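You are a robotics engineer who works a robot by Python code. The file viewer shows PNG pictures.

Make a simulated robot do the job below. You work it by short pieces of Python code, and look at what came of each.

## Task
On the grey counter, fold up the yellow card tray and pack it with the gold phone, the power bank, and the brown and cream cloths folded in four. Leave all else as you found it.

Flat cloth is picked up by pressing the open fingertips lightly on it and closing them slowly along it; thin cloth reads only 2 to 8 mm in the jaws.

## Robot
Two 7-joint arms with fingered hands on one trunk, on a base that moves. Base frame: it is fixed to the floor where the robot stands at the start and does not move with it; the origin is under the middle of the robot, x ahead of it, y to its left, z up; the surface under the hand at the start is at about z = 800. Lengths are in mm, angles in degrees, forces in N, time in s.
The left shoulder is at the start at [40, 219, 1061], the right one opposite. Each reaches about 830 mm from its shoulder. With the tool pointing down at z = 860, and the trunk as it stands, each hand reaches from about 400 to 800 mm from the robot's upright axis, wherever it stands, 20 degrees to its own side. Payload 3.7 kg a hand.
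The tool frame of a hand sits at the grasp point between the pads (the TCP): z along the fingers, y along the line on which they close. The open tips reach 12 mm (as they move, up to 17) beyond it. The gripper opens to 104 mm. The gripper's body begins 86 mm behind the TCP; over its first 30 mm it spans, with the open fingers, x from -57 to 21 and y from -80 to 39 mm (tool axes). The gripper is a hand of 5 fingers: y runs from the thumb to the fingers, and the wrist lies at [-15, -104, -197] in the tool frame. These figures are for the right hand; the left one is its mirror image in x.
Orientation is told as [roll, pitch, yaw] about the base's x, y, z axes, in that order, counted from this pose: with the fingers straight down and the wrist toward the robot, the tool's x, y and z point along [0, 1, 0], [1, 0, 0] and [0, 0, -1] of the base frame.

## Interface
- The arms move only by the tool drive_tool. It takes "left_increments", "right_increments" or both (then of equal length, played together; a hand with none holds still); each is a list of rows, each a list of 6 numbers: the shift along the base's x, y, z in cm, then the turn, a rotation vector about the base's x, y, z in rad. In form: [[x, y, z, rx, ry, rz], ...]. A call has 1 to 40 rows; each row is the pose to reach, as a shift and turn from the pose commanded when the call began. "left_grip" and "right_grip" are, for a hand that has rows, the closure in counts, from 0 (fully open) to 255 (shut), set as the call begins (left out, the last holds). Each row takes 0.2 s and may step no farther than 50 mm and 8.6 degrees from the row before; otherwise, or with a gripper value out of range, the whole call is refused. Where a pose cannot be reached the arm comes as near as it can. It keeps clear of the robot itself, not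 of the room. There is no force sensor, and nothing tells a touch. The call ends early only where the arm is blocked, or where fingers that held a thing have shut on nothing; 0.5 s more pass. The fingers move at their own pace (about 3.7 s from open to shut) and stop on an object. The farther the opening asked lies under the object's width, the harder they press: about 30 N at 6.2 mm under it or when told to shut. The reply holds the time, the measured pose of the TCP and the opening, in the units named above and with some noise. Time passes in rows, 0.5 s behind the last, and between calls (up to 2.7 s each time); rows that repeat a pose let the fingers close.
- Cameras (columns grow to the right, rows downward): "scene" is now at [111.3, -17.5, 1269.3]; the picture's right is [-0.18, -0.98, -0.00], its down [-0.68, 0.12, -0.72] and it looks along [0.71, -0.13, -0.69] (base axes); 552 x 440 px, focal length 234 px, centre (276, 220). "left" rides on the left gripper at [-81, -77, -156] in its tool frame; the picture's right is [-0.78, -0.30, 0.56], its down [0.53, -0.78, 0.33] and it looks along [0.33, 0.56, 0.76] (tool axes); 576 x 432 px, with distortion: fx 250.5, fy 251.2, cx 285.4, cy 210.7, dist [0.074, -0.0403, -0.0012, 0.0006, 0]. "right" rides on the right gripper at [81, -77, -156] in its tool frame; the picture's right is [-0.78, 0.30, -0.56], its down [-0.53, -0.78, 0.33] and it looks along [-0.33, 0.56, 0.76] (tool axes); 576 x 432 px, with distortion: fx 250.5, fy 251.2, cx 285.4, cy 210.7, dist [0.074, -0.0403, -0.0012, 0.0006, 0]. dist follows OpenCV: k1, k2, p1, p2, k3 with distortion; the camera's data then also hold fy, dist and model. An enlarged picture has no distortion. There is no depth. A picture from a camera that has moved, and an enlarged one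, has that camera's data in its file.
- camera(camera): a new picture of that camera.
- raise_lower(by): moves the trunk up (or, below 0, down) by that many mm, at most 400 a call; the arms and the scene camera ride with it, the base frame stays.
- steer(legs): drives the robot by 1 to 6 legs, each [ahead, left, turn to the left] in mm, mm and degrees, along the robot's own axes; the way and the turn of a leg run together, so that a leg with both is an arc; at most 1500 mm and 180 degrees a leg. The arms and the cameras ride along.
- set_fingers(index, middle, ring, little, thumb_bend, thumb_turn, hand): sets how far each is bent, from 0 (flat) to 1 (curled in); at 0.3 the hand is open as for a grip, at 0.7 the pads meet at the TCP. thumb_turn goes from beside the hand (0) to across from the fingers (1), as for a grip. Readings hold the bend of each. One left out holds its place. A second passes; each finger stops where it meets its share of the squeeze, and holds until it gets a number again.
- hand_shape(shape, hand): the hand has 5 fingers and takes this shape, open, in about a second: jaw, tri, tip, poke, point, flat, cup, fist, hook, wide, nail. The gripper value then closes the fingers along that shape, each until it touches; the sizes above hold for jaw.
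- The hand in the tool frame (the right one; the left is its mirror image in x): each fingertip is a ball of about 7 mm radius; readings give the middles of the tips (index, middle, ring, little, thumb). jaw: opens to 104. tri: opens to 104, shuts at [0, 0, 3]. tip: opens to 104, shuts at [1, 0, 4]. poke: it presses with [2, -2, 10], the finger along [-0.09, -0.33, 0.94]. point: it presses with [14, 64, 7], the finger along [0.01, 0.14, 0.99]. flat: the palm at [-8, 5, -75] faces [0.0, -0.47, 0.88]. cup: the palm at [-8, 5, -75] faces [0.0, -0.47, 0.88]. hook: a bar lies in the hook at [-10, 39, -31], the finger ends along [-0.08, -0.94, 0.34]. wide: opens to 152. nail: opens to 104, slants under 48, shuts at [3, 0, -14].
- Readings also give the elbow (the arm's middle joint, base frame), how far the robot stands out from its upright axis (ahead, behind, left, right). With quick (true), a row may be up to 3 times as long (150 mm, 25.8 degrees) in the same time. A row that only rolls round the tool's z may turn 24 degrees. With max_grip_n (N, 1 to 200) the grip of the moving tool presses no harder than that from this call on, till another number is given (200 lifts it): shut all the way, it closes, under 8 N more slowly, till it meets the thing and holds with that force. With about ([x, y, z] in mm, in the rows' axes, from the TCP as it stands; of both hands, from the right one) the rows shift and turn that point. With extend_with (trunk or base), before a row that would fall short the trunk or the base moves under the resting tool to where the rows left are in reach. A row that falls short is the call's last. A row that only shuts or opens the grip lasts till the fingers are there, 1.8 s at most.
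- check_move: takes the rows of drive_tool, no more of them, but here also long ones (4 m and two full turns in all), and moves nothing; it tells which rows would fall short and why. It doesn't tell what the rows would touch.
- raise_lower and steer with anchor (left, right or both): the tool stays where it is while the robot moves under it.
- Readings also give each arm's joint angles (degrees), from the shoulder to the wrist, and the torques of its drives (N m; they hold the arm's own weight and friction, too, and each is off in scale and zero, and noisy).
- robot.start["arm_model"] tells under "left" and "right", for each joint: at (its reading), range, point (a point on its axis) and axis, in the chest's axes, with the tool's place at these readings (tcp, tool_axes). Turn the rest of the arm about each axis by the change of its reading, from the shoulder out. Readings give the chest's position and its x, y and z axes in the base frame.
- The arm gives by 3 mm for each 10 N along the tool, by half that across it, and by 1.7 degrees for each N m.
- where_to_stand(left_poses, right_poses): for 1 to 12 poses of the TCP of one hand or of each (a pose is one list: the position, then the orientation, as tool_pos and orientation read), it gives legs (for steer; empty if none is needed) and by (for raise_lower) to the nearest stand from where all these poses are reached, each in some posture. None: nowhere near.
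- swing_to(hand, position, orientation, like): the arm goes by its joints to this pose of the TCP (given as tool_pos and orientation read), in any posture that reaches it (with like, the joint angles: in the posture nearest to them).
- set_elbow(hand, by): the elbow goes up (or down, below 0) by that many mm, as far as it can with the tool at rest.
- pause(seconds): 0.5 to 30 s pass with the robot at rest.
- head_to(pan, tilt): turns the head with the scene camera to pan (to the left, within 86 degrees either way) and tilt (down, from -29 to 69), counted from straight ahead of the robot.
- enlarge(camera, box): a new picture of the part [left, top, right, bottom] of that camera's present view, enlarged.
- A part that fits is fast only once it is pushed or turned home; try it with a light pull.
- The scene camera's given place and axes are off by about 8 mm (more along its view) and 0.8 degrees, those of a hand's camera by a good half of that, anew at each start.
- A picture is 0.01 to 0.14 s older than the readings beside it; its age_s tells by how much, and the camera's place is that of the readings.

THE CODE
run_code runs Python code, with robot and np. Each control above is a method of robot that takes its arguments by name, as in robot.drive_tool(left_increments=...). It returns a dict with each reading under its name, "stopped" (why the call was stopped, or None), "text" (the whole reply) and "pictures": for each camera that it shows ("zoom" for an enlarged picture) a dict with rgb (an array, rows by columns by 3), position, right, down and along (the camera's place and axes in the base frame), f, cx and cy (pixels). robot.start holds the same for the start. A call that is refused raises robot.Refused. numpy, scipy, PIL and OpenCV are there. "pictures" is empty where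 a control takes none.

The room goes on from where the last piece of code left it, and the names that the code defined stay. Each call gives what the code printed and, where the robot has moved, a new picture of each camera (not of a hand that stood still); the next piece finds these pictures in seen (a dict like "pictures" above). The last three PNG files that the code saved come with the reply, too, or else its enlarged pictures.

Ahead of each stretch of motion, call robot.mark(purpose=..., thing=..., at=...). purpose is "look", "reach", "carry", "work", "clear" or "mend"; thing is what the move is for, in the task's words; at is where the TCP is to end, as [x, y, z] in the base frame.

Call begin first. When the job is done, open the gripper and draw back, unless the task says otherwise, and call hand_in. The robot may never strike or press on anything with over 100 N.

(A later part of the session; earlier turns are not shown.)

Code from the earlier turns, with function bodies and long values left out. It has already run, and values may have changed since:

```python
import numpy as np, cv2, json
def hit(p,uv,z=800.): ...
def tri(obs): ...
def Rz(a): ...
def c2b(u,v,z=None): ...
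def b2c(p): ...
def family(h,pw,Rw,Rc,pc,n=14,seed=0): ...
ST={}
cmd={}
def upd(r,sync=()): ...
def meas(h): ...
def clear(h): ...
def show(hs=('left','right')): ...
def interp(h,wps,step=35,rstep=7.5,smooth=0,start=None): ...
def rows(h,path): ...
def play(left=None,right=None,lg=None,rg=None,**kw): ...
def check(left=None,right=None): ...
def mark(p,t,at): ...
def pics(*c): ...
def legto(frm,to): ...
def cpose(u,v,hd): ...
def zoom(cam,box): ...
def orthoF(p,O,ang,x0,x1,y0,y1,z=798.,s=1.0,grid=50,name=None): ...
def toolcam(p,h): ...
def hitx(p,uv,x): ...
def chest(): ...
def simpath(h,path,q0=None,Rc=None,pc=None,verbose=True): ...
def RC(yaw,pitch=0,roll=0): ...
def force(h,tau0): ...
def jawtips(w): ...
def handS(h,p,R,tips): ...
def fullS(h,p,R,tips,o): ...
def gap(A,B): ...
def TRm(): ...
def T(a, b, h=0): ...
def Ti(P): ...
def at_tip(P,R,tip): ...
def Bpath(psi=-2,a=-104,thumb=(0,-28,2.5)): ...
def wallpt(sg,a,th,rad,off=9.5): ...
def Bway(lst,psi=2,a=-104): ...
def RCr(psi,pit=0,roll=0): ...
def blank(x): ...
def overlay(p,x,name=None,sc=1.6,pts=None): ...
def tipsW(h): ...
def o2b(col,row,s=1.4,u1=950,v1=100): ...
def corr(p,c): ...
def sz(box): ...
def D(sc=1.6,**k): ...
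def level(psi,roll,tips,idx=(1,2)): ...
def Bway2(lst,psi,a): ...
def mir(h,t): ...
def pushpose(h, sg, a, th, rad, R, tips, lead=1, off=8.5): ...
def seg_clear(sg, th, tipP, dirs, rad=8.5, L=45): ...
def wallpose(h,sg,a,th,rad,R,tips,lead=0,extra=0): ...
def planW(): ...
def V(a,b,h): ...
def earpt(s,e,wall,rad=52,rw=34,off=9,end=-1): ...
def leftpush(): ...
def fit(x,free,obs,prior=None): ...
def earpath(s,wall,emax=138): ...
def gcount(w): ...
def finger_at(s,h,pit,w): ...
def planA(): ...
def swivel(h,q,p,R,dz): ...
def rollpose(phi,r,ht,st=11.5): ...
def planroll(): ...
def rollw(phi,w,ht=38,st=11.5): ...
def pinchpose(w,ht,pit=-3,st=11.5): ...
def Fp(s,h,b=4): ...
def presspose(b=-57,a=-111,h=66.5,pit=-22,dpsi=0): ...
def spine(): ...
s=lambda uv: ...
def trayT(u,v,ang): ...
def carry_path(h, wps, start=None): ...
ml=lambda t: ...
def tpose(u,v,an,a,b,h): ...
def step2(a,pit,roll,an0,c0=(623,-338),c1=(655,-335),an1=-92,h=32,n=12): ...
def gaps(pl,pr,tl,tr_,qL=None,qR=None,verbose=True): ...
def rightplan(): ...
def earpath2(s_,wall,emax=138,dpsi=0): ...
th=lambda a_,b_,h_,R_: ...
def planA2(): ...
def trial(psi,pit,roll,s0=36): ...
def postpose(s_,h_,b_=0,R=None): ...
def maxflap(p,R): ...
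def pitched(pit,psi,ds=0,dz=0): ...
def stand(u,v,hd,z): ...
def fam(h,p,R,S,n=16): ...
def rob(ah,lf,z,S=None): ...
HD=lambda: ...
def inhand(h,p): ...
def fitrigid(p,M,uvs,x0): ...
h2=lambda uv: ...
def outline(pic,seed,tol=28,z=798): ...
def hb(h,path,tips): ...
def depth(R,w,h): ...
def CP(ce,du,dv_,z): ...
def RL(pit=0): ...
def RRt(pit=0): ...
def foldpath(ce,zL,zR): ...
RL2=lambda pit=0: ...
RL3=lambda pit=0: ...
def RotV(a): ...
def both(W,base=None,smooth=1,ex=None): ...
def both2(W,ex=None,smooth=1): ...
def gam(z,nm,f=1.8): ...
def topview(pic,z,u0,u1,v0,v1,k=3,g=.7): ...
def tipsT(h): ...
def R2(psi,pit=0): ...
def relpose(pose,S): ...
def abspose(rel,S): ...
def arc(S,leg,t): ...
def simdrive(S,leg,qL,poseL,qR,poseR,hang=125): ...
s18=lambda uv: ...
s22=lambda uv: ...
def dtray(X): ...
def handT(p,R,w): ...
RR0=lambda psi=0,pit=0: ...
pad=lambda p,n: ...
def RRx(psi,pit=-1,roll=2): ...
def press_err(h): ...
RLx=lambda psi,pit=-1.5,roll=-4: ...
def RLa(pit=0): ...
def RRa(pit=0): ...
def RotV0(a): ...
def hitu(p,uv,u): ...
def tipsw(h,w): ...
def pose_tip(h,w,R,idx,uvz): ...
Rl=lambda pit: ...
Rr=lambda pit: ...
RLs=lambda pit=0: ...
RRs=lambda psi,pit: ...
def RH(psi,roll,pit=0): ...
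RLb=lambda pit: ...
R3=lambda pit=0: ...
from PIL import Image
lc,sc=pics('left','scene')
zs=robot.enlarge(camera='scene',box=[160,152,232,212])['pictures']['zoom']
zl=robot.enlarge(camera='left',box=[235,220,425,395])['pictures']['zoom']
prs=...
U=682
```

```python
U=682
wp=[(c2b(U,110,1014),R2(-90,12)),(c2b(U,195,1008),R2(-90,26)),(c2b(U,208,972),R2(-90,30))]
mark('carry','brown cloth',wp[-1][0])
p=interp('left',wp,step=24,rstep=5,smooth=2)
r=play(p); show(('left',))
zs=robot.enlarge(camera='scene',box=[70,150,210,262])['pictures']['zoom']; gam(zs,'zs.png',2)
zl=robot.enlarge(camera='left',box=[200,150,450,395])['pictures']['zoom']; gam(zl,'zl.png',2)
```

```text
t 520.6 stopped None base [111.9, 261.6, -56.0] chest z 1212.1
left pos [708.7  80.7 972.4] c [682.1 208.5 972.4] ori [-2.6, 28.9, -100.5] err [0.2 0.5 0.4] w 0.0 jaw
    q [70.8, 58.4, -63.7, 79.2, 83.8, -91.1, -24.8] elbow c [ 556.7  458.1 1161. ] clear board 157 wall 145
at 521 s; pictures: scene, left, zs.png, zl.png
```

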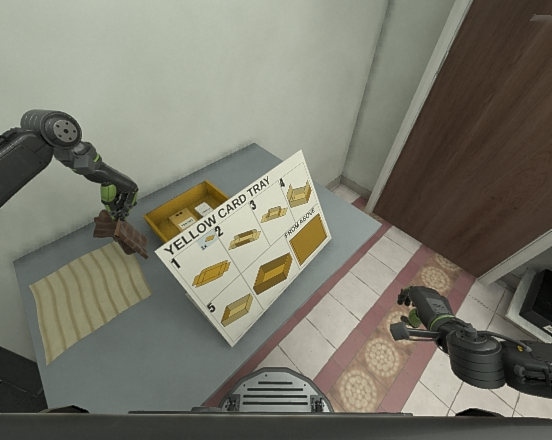

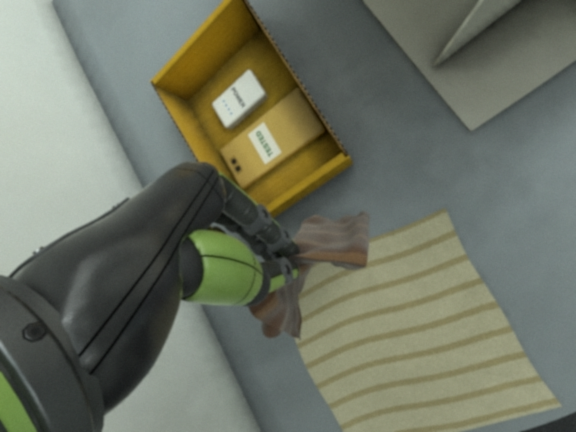

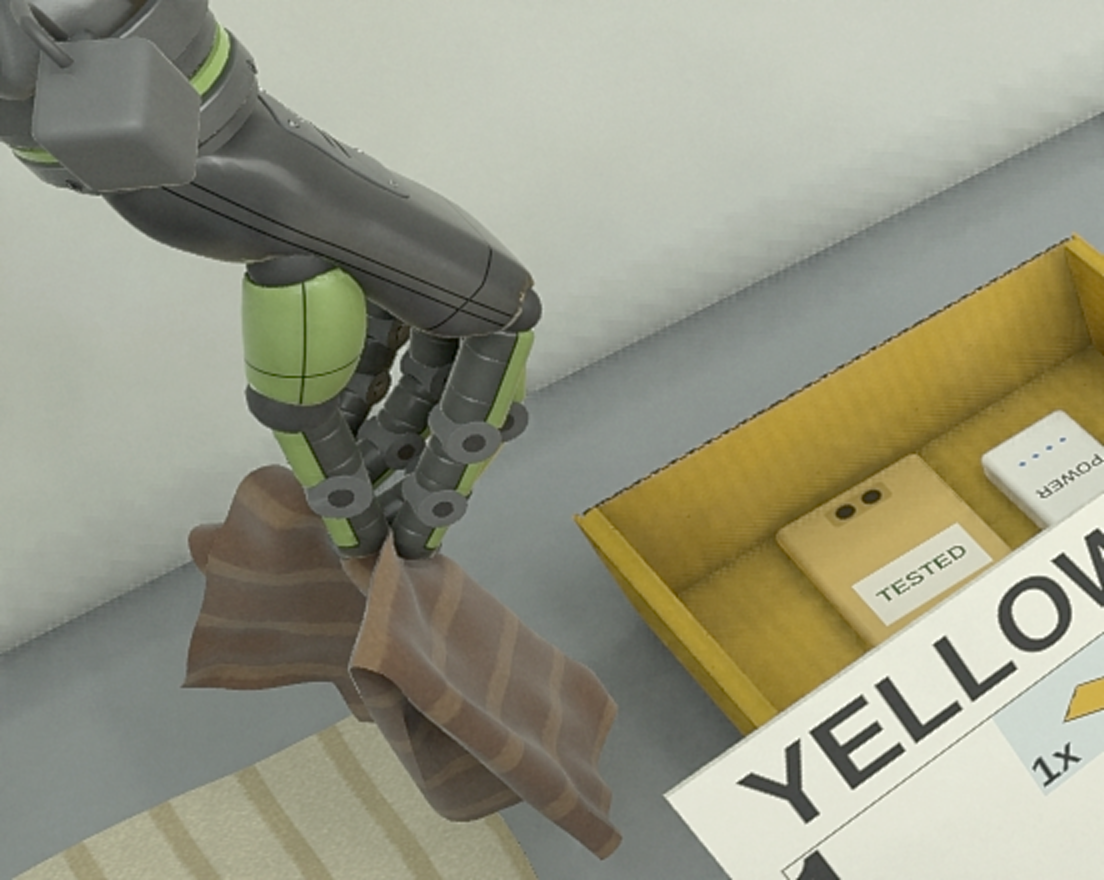

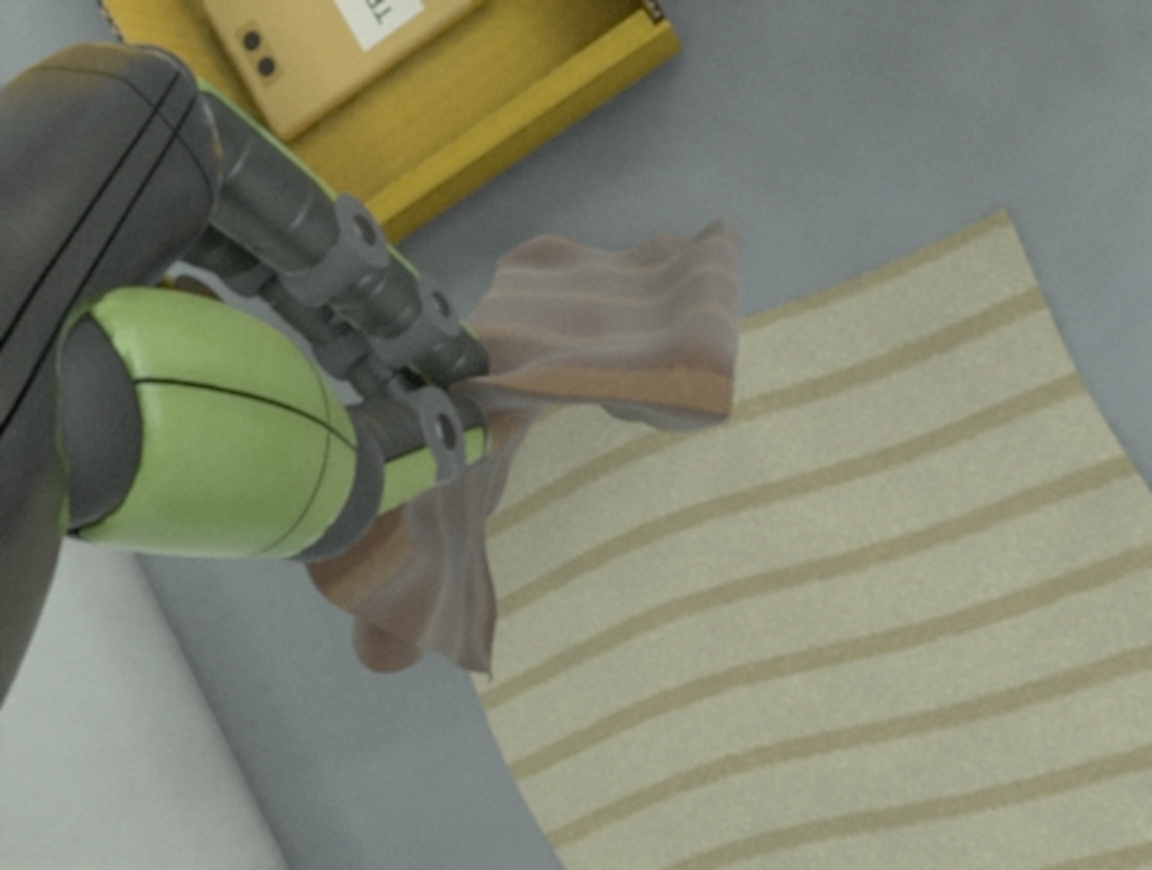

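```python
prs={'near top':((354,666),(730,415)),'near bot':((614,850),(730,225)),'far bot':((183,686),(490,675)),'far top':((250,478),(308,568)),'far2':((190,540),(378,668)),'apex bot':((614,708),(545,236))}
for k,(a,b) in prs.items():
    X,res=tri([(zs,np.array(a)/2),(zl,np.array(b)/2)]); print(k,b2c(X).round(),(b2c(X)-b2c(meas('left')[0])).round(),res)
lc,=pics('left')
Image.fromarray(topview(lc,864,570,800,-110,230,k=3)).save('tl.png')
U=680
wp=[(c2b(U,198,950),R2(-90,30)),(c2b(U,170,922),None),(c2b(U,135,903),None),(c2b(U,100,892),R2(-90,28)),(c2b(U,65,880),R2(-90,26))]
p=interp('left',wp,step=12,rstep=5,smooth=2); print(len(p))
check(left=p); o=simpath('left',p)
for P,R in p[::2]:
    X,rr=handT(P,R,0); print(b2c(P).round(),round(np.min(dtray(X)-rr)),end=' | ')
```

```text
near top [633. 235. 973.] [-49.  26.   1.] [3.8 3.8]
near bot [620. 212. 855.] [ -62.    3. -118.] [3.3 3.3]
far bot [735. 282. 913.] [ 53.  73. -60.] [3.5 3.5]
far top [725. 225. 978.] [43. 17.  6.] [1.2 1.2]
far2 [728. 251. 968.] [46. 42. -5.] [3.4 3.4]
apex bot [670. 184. 862.] [ -12.  -24. -111.] [4. 4.]
19
left every row is in reach
left fingertips at the last pose, as now bent (base frame): [[675.0, -61.0, 874.0], [691.0, -63.0, 874.0], [709.0, -63.0, 879.0], [723.0, -73.0, 889.0], [683.0, -52.0, 880.0]]
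left end q [ 69.4  32.5 -67.3  50.4  77.3 -78.  -29.1] elbow c [ 543.5  321.9 1122. ] min board 102 wall 145 err 0.0
[681. 205. 965.] 94 | [680. 197. 950.] 78 | [680. 184. 936.] 60 | [680. 169. 923.] 43 | [680. 152. 912.] 32 | [680. 135. 904.] 27 | [680. 118. 898.] 31 | [680. 100. 892.] 39 | [680.  82. 886.] 35 | [680.  65. 880.] 32 |
at 521 s; pictures: scene, tl.png
```

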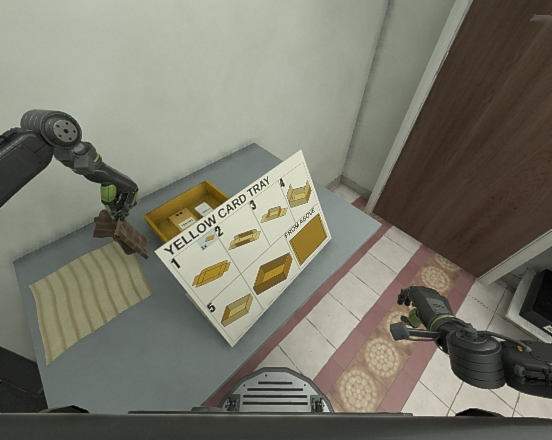

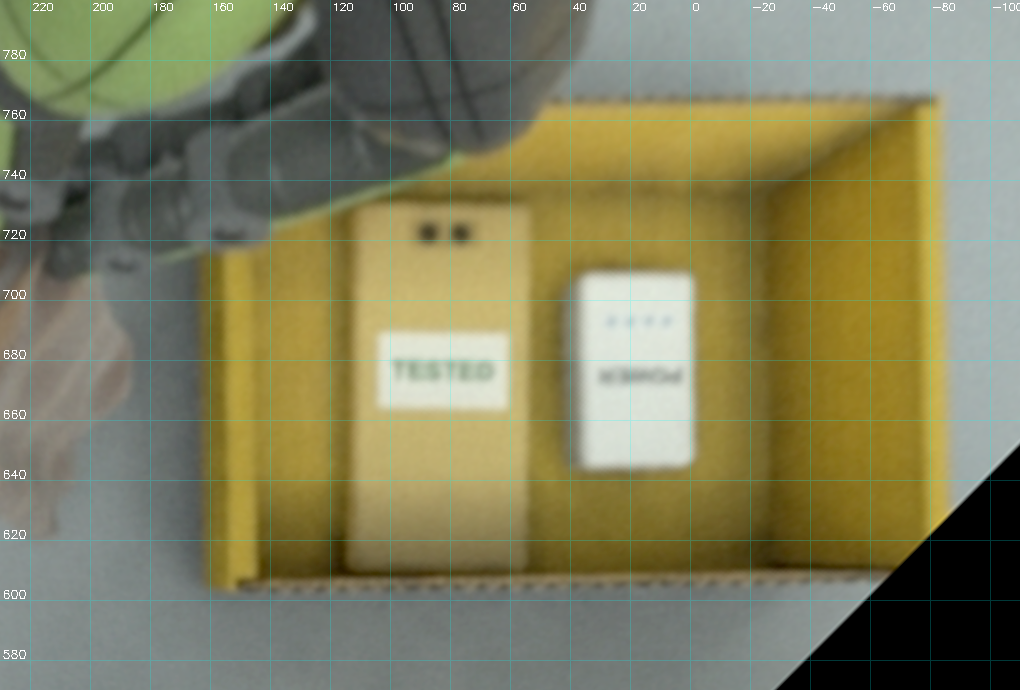

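```python
mark('carry','brown cloth',c2b(681,12,838))
r=play(p); show(('left',))
zs=robot.enlarge(camera='scene',box=[120,150,250,254])['pictures']['zoom']; gam(zs,'zs.png',2)
zl=robot.enlarge(camera='left',box=[200,150,500,432])['pictures']['zoom']; gam(zl,'zl.png',2)
```

```text
t 525.6 stopped None base [111.9, 261.6, -56.0] chest z 1212.2
left pos [680.3 -59.8 880.5] c [679.8  65.2 880.5] ori [-2.4, 24.7, -100.3] err [-0.2  0.2  0.5] w 0.0 jaw
    q [68.5, 33.4, -65.5, 52.3, 76.3, -78.5, -28.5] elbow c [ 543.5  326.5 1120.1] clear board 104 wall 148
at 526 s; pictures: scene, left, zs.png, zl.png
```

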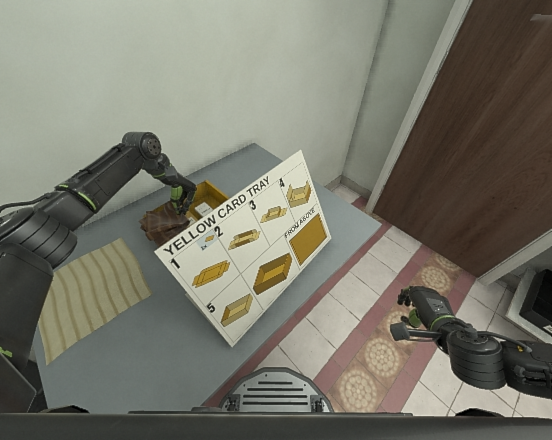

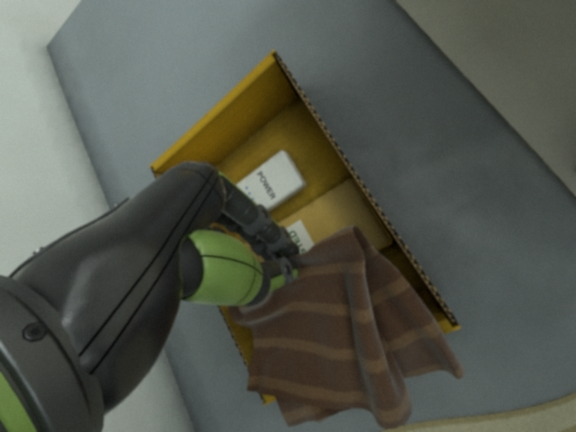

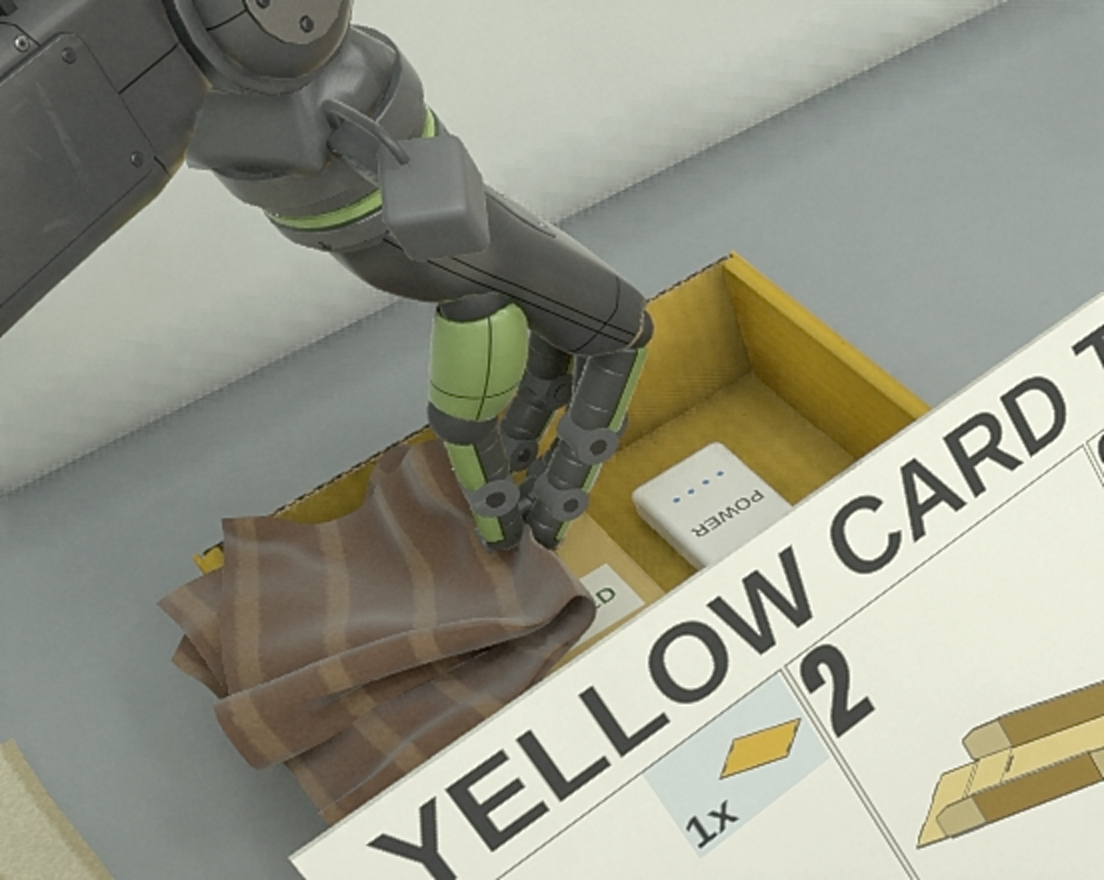

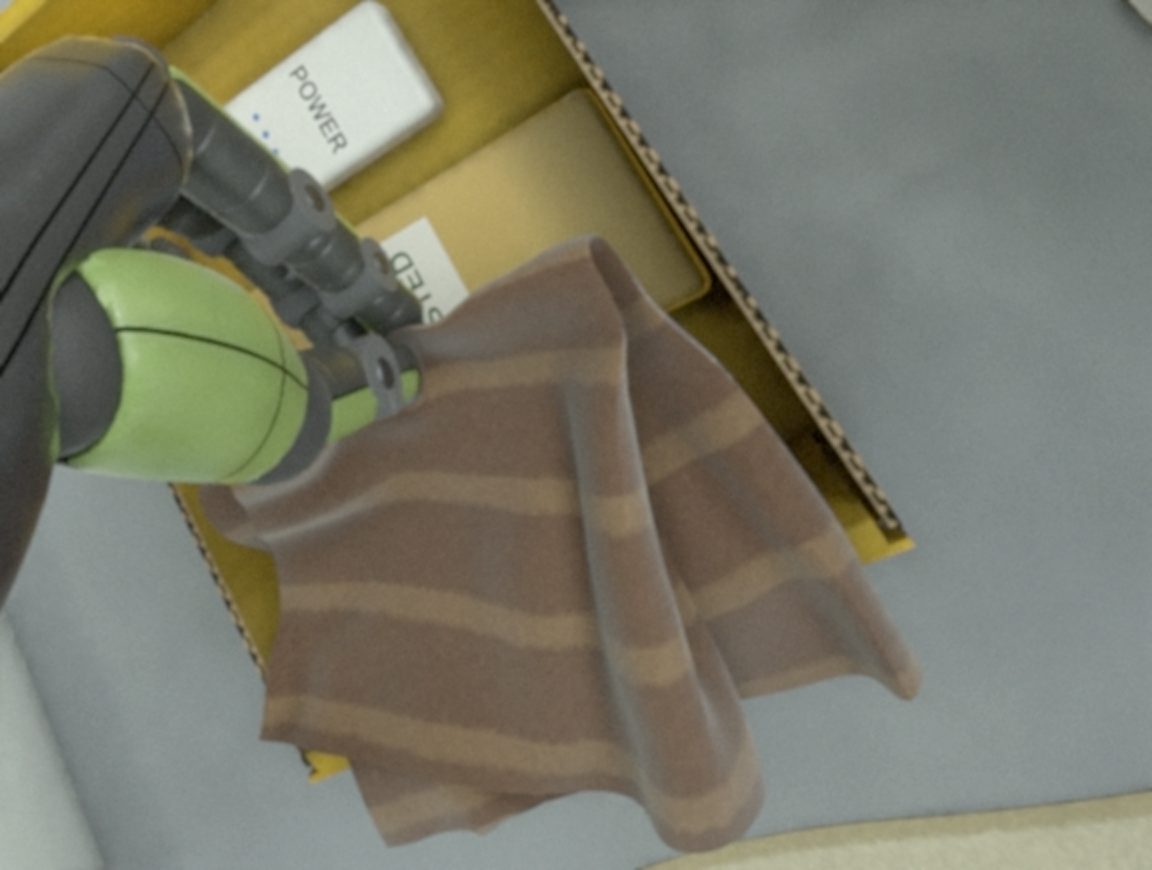

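```python
prs={'top far corner':((222,518),(262,738)),'2nd far corner':((159,602),(390,846)),'3rd far corner':((172,660),(485,834)),'top near tail':((240,745),(715,845)),'ridge near':((592,603),(597,240)),'ridge far':((415,445),(205,495))}
for k,(a,b) in prs.items():
    X,res=tri([(zs,np.array(a)/2),(zl,np.array(b)/2)]); print(k,b2c(X).round(),(b2c(X)-b2c(meas('left')[0])).round(),res)
print(b2c(hit(zl,np.array([910,697])/2,865)[0]))
lc,=pics('left')
Image.fromarray(topview(lc,874,570,800,10,230,k=4)).save('tl.png')
```

```text
top far corner [756. 135. 883.] [77. 70.  3.] [1. 1.]
2nd far corner [738. 168. 880.] [ 59. 103.  -0.] [1.3 1.3]
3rd far corner [719. 177. 872.] [ 39. 111.  -8.] [1.4 1.4]
top near tail [662. 180. 884.] [-18. 115.   4.] [6. 6.]
ridge near [622.  67. 888.] [-58.   2.   7.] [2.7 2.7]
ridge far [725.  74. 899.] [45.  8. 19.] [4. 4.]
[620.2 182.3 865. ]
at 526 s; pictures: tl.png
```

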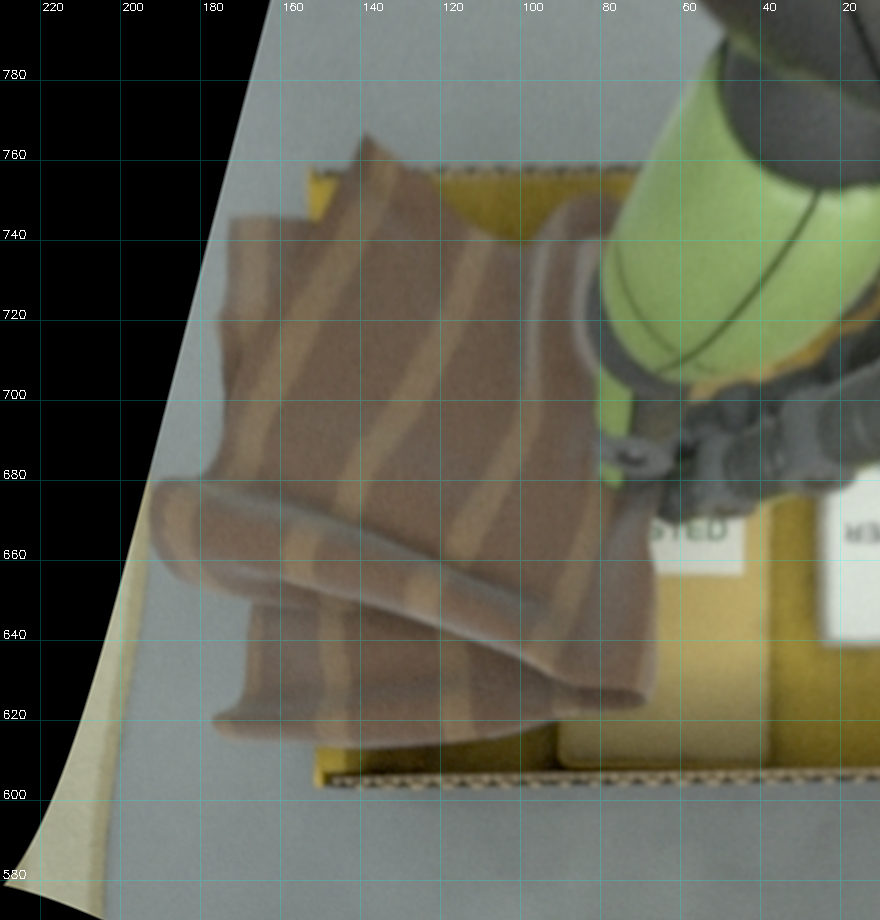

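```python
wp=[(c2b(679,35,866),R2(-90,22)),(c2b(678,12,848),R2(-90,14)),(c2b(678,-2,834),R2(-90,6))]
p=interp('left',wp,step=9,rstep=4,smooth=2); print(len(p))
check(left=p); o=simpath('left',p)
for P,R in p[::2]+[p[-1]]:
    X,rr=handT(P,R,0); X2,r2=handT(P,R,26); print(b2c(P).round(),round(np.min(dtray(X)-rr)),round(np.min(dtray(X2)-r2)),end=' | ')
```

```text
11
left every row is in reach
left fingertips at the last pose, as now bent (base frame): [[661.0, -129.0, 829.0], [677.0, -131.0, 829.0], [695.0, -129.0, 833.0], [709.0, -135.0, 844.0], [669.0, -118.0, 832.0]]
left end q [ 60.6  29.2 -57.7  45.5  82.5 -59.  -40. ] elbow c [ 526.4  316.6 1081.8] min board 79 wall 147 err 0.0
[680.  57. 876.] 30 28 | [679.  43. 869.] 26 25 | [679.  29. 861.] 24 24 | [678.  18. 852.] 23 23 | [678.   7. 843.] 23 23 | [678.  -2. 834.] 23 23 | [678.  -2. 834.] 23 23 | def handS(h,p,R,tips):
    S=[(-15,-104,-197,62),(-15,-71,-153,42),(-17,-38,-115,36),(0,0,-92,22),(-35,0,-92,22),(0,25,-76,16),(-20,25,-78,16),(-42,22,-78,16),(88,-88,-171,30),(45,-78,-158,18),(0,-38,-75,18)]
    S=[np.array(s,float) for s in S]
    for i in range(5):
        for t,r in((0,7.5),(.25,9),(.5,10),(.75,10)):
            S.append(np.r_[tips[i]*(1-t)+MCP[i]*t,r])
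    S=np.array(S)
    if h=='left': S[:,0]*=-1
    return S[:,:3]@R.T+p,S[:,3]

at 526 s; pictures: scene
```

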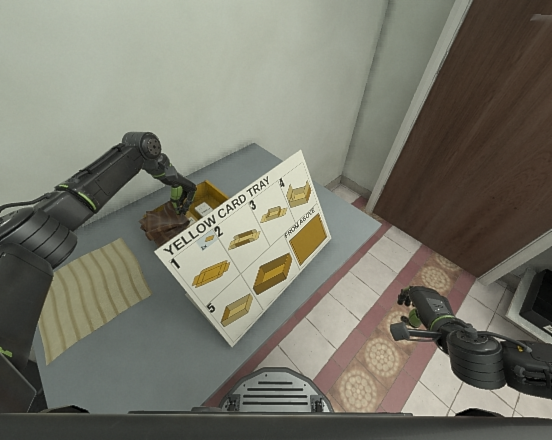

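```python
r=play(p); show(('left',))
zs=robot.enlarge(camera='scene',box=[130,160,240,248])['pictures']['zoom']; gam(zs,'zs.png',2)
zl=robot.enlarge(camera='left',box=[200,150,500,432])['pictures']['zoom']; gam(zl,'zl.png',2)
lc,=pics('left')
Image.fromarray(topview(lc,822,580,790,-60,170,k=4)).save('tl.png')
```

```text
t 528.3 stopped None base [111.9, 261.6, -56.0] chest z 1211.7
left pos [ 667.  -125.6  835.1] c [678.7  -1.9 835.1] ori [-2.5, 4.9, -100.5] err [ 0.7 -0.1  1.1] w 0.0 jaw
    q [61.3, 30.2, -59.8, 46.4, 84.3, -58.3, -39.6] elbow c [ 528.6  319.8 1085.2] clear board 86 wall 148
at 528 s; pictures: scene, left, zs.png, zl.png, tl.png
```

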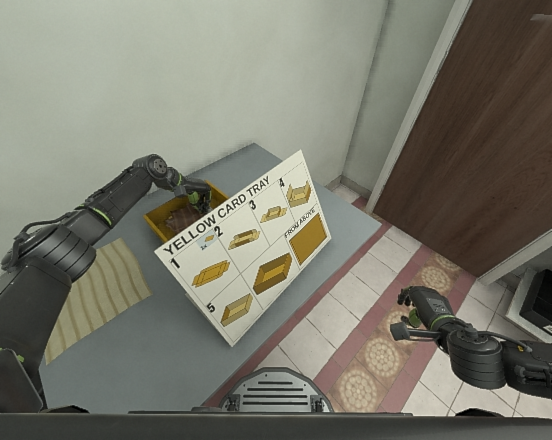

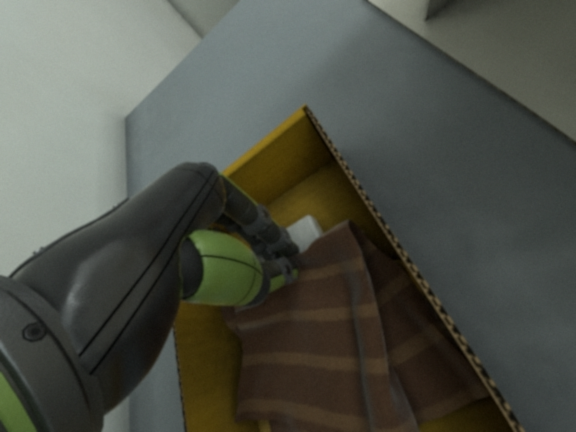

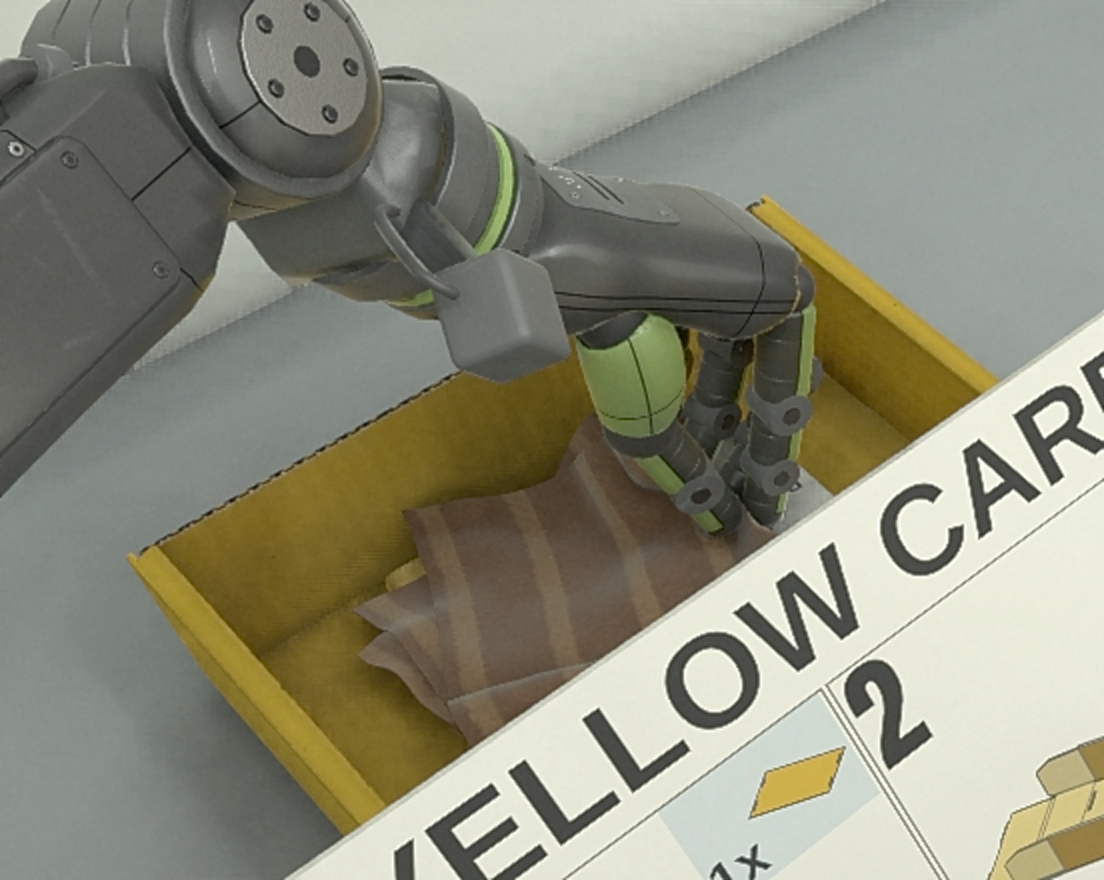

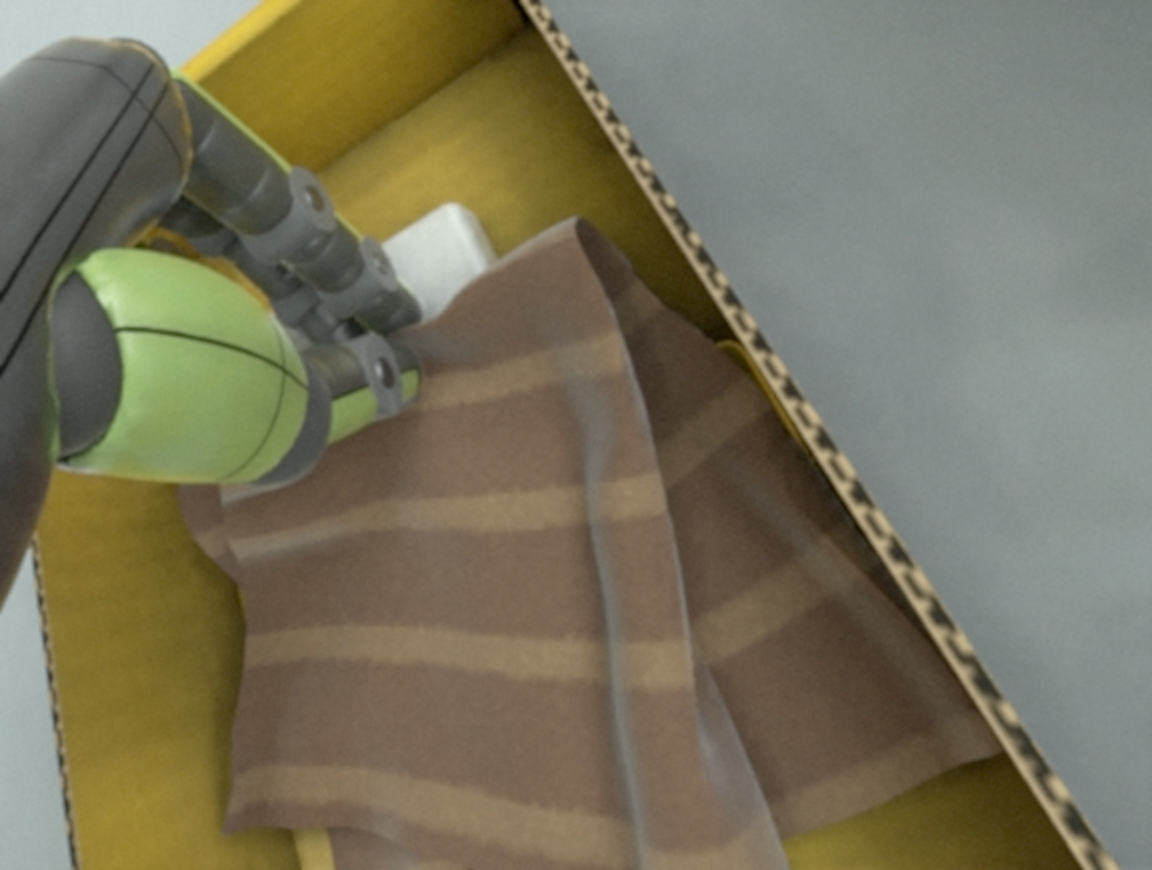

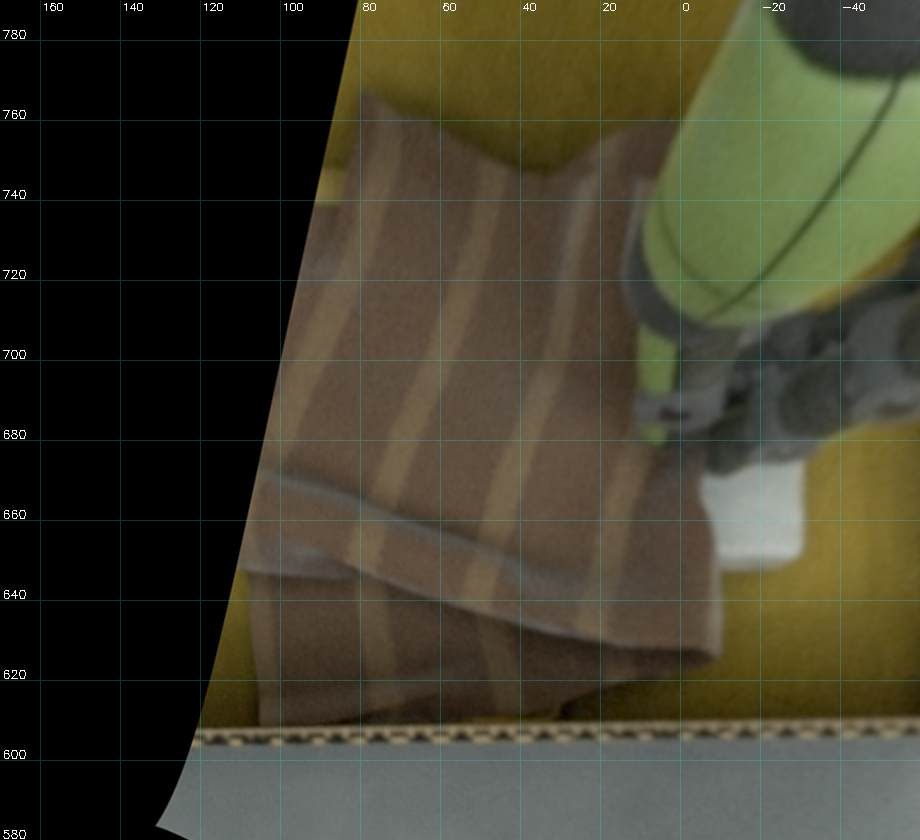

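```python
mark('clear','brown cloth',c2b(682,20,930))
P0=cmd['left']
p=[(c2b(678,-2,836.5),P0[1])]*5
r=play(p,lg=gcount(26)); print(ST['left_width'])
p=interp('left',[(c2b(678,-4,860),None,3),(c2b(684,25,925),R2(-85,6))],step=16,smooth=1)
r=play(p); show(('left',))
zs=robot.enlarge(camera='scene',box=[130,160,240,248])['pictures']['zoom']; gam(zs,'zs.png',2)
lc,=pics('left'); gam(lc,'lc.png',2)
Image.fromarray(topview(lc,822,580,790,-60,170,k=4)).save('tl.png')
```

```text
27.4
t 531.7 stopped None base [111.9, 261.6, -56.0] chest z 1211.7
left pos [677.1 -99.3 925.2] c [683.9  25.8 925.2] ori [-2.4, 4.9, -95.3] err [-0.   0.8  0.2] w 27.1 jaw
    q [64.9, 40.7, -58.1, 64.5, 81.0, -65.7, -23.3] elbow c [ 549.9  369.5 1114.9] clear board 130 wall 152
at 532 s; pictures: scene, left, zs.png, lc.png, tl.png
```

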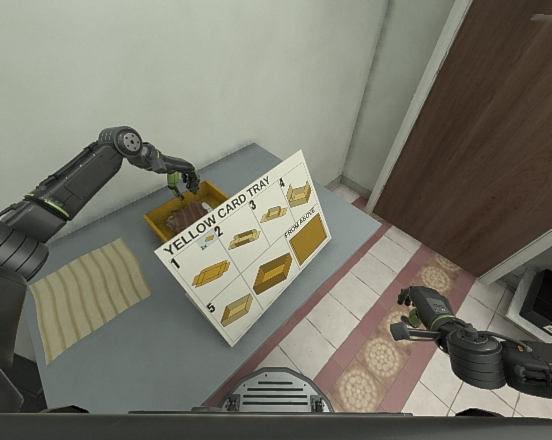

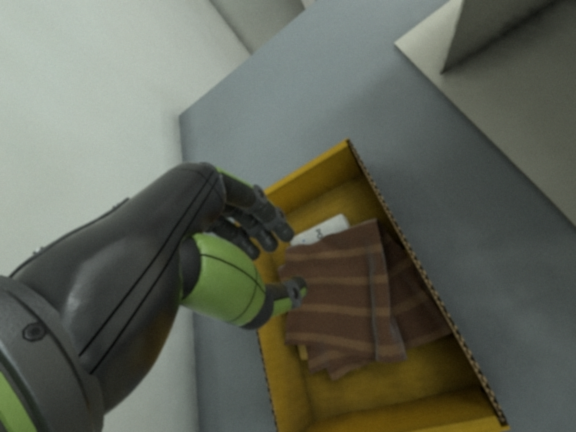

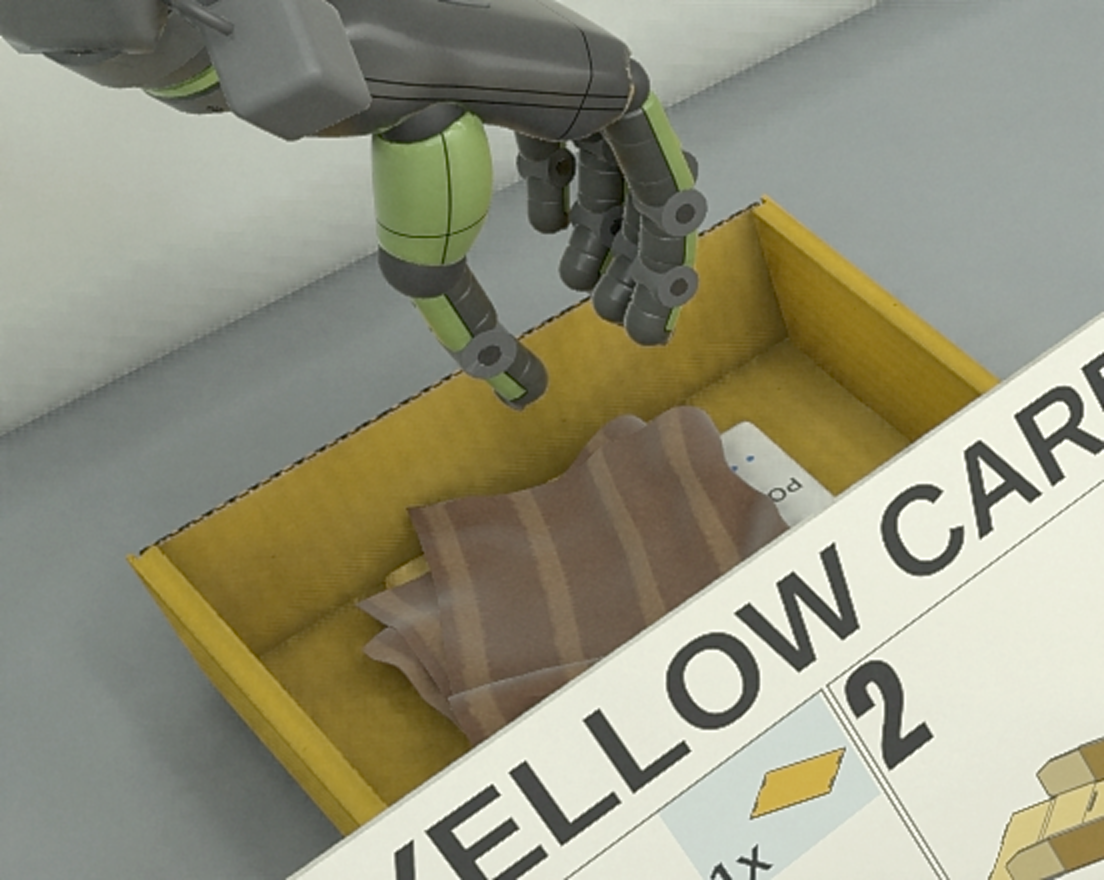

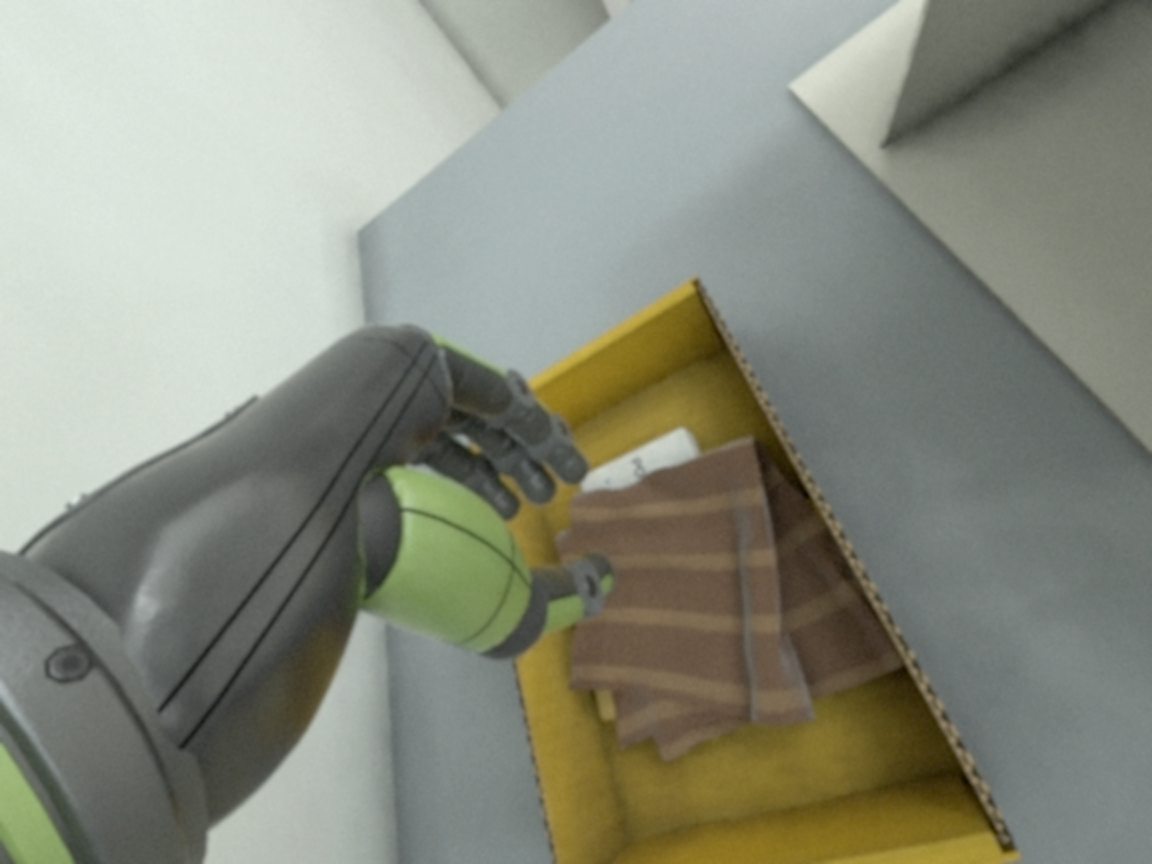

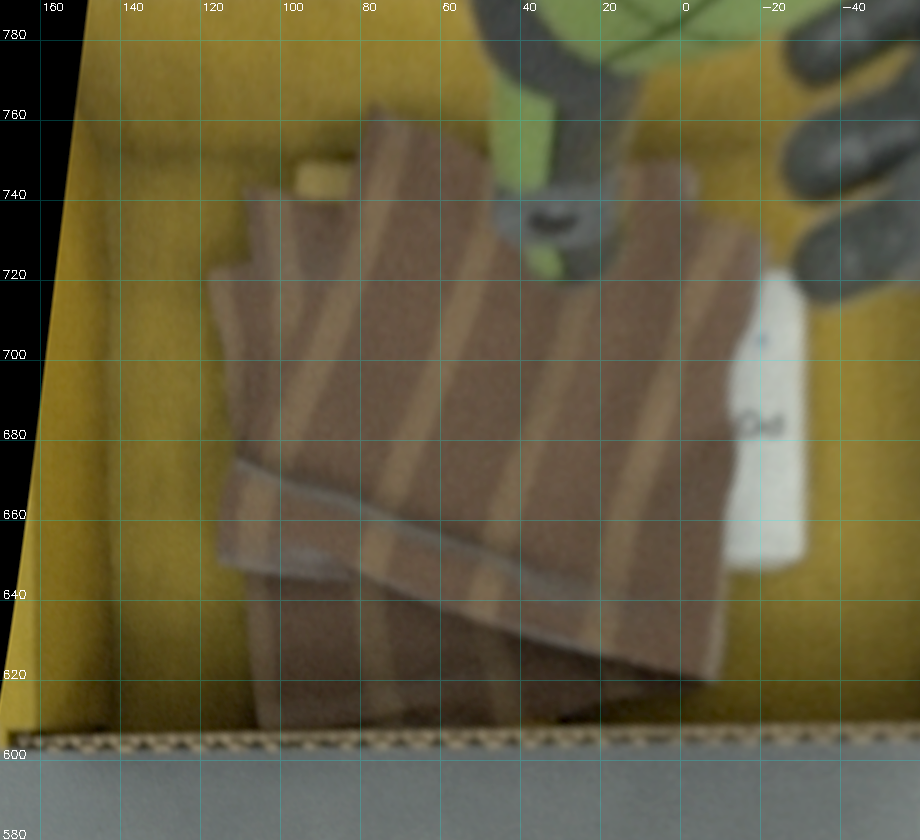

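```python
zl_old=zl
zl=robot.enlarge(camera='left',box=[260,200,480,400])['pictures']['zoom']; gam(zl,'zl.png',2)
print(b2c(np.array(zl_old['position'])),b2c(np.array(zl['position'])))
```

```text
[603.8  60.5 999.8] [ 603.4   81.4 1089.5]
at 532 s; pictures: zl.png
```

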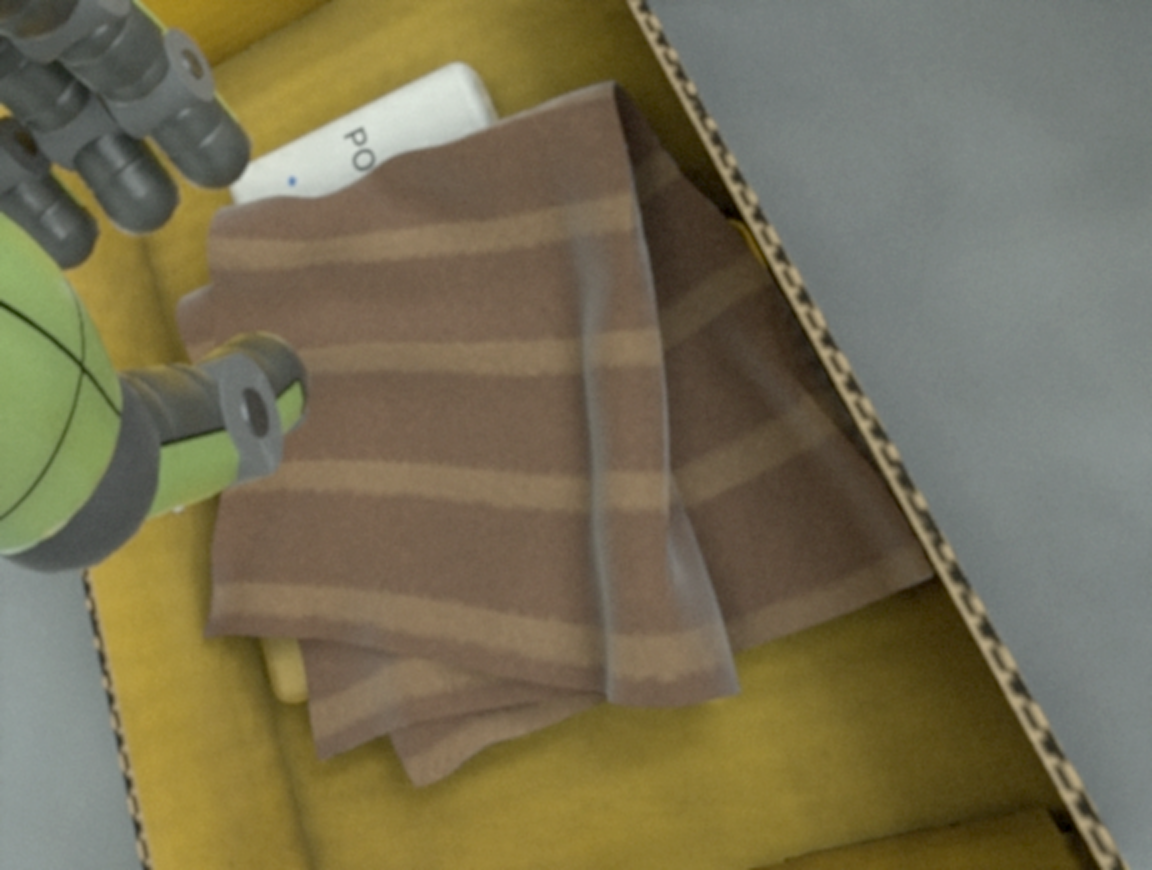

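```python
prs={'A':((411,507),(206,637)),'B':((359,603),(321,760)),'C':((363,651),(418,787)),'crest tail':((450,697),(608,698)),'crest s3':((570,666),(597,490)),'phone corner':((386,578),(283,700)),'far ridge':((700,408),(215,212))}
for k,(a,b) in prs.items():
    X,res=tri([(zs,np.array(a)/2),(zl,np.array(b)/2)]); print(k,b2c(X).round(),res)
for k,px in {'top near tail':(737,693),'edge s3':(668,490),'edge s2':(658,345),'ridge near':(617,85),'bottom tail':(932,578)}.items():
    print(k,[b2c(hit(zl,np.array(px)/2,z)[0]).round().tolist() for z in (812,825,838)])
```

```text
A [750.  75. 841.] [4.2 4.2]
B [735. 105. 831.] [3.7 3.7]
C [715. 114. 832.] [3.4 3.4]
crest tail [668. 106. 843.] [3.1 3.1]
crest s3 [656.  72. 837.] [2.4 2.4]
phone corner [744.  92. 826.] [3.5 3.5]
far ridge [724. -20. 834.] [3.5 3.5]
top near tail [[652.0, 117.0, 812.0], [649.0, 115.0, 825.0], [647.0, 114.0, 838.0]]
edge s3 [[648.0, 78.0, 812.0], [646.0, 78.0, 825.0], [644.0, 79.0, 838.0]]
edge s2 [[637.0, 50.0, 812.0], [635.0, 51.0, 825.0], [634.0, 53.0, 838.0]]
ridge near [[620.0, -10.0, 812.0], [619.0, -6.0, 825.0], [618.0, -1.0, 838.0]]
bottom tail [[608.0, 107.0, 812.0], [608.0, 106.0, 825.0], [608.0, 104.0, 838.0]]
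at 532 s; pictures: none, as the robot has not moved
```

```python
Rh=R2(-92,-0.5)
T=ml(jawtips(27))
P=c2b(694,64,824)
print([ (b2c(P+Rh@t)).round(1).tolist() for t in T])
for uu in (694,645):
    X,rr=handT(c2b(uu,64,824),Rh,27); print(np.min(dtray(X)-rr))
p=interp('left',[(c2b(692,58,870),Rh),(c2b(694,64,838),None,3),(c2b(694,64,826),None,3)],step=20,smooth=1)
check(left=p); o=simpath('left',p)
mark('mend','brown cloth',P)
r=play(p); print('press',press_err('left'))
zl2=robot.enlarge(camera='left',box=[200,150,500,432])['pictures']['zoom']; gam(zl2,'zl2.png',2)
zs=robot.enlarge(camera='scene',box=[140,175,225,243])['pictures']['zoom']; gam(zs,'zs.png',2)
```

```text
[[687.2, 43.6, 821.3], [704.1, 43.0, 820.1], [720.7, 41.6, 823.4], [736.3, 40.7, 836.5], [694.6, 85.4, 820.9]]
10.344854646443494
-7.5
left every row is in reach
left fingertips at the last pose, as now bent (base frame): [[684.0, -81.0, 823.0], [701.0, -85.0, 822.0], [717.0, -89.0, 825.0], [732.0, -95.0, 837.0], [699.0, -43.0, 822.0]]
left end q [ 52.   41.2 -52.8  55.6  92.3 -55.8 -49.8] elbow c [ 532.6  392.1 1068.4] min board 135 wall 129 err 0.0
press 0.8999999999999773
at 534 s; pictures: scene, left, zl2.png, zs.png
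```

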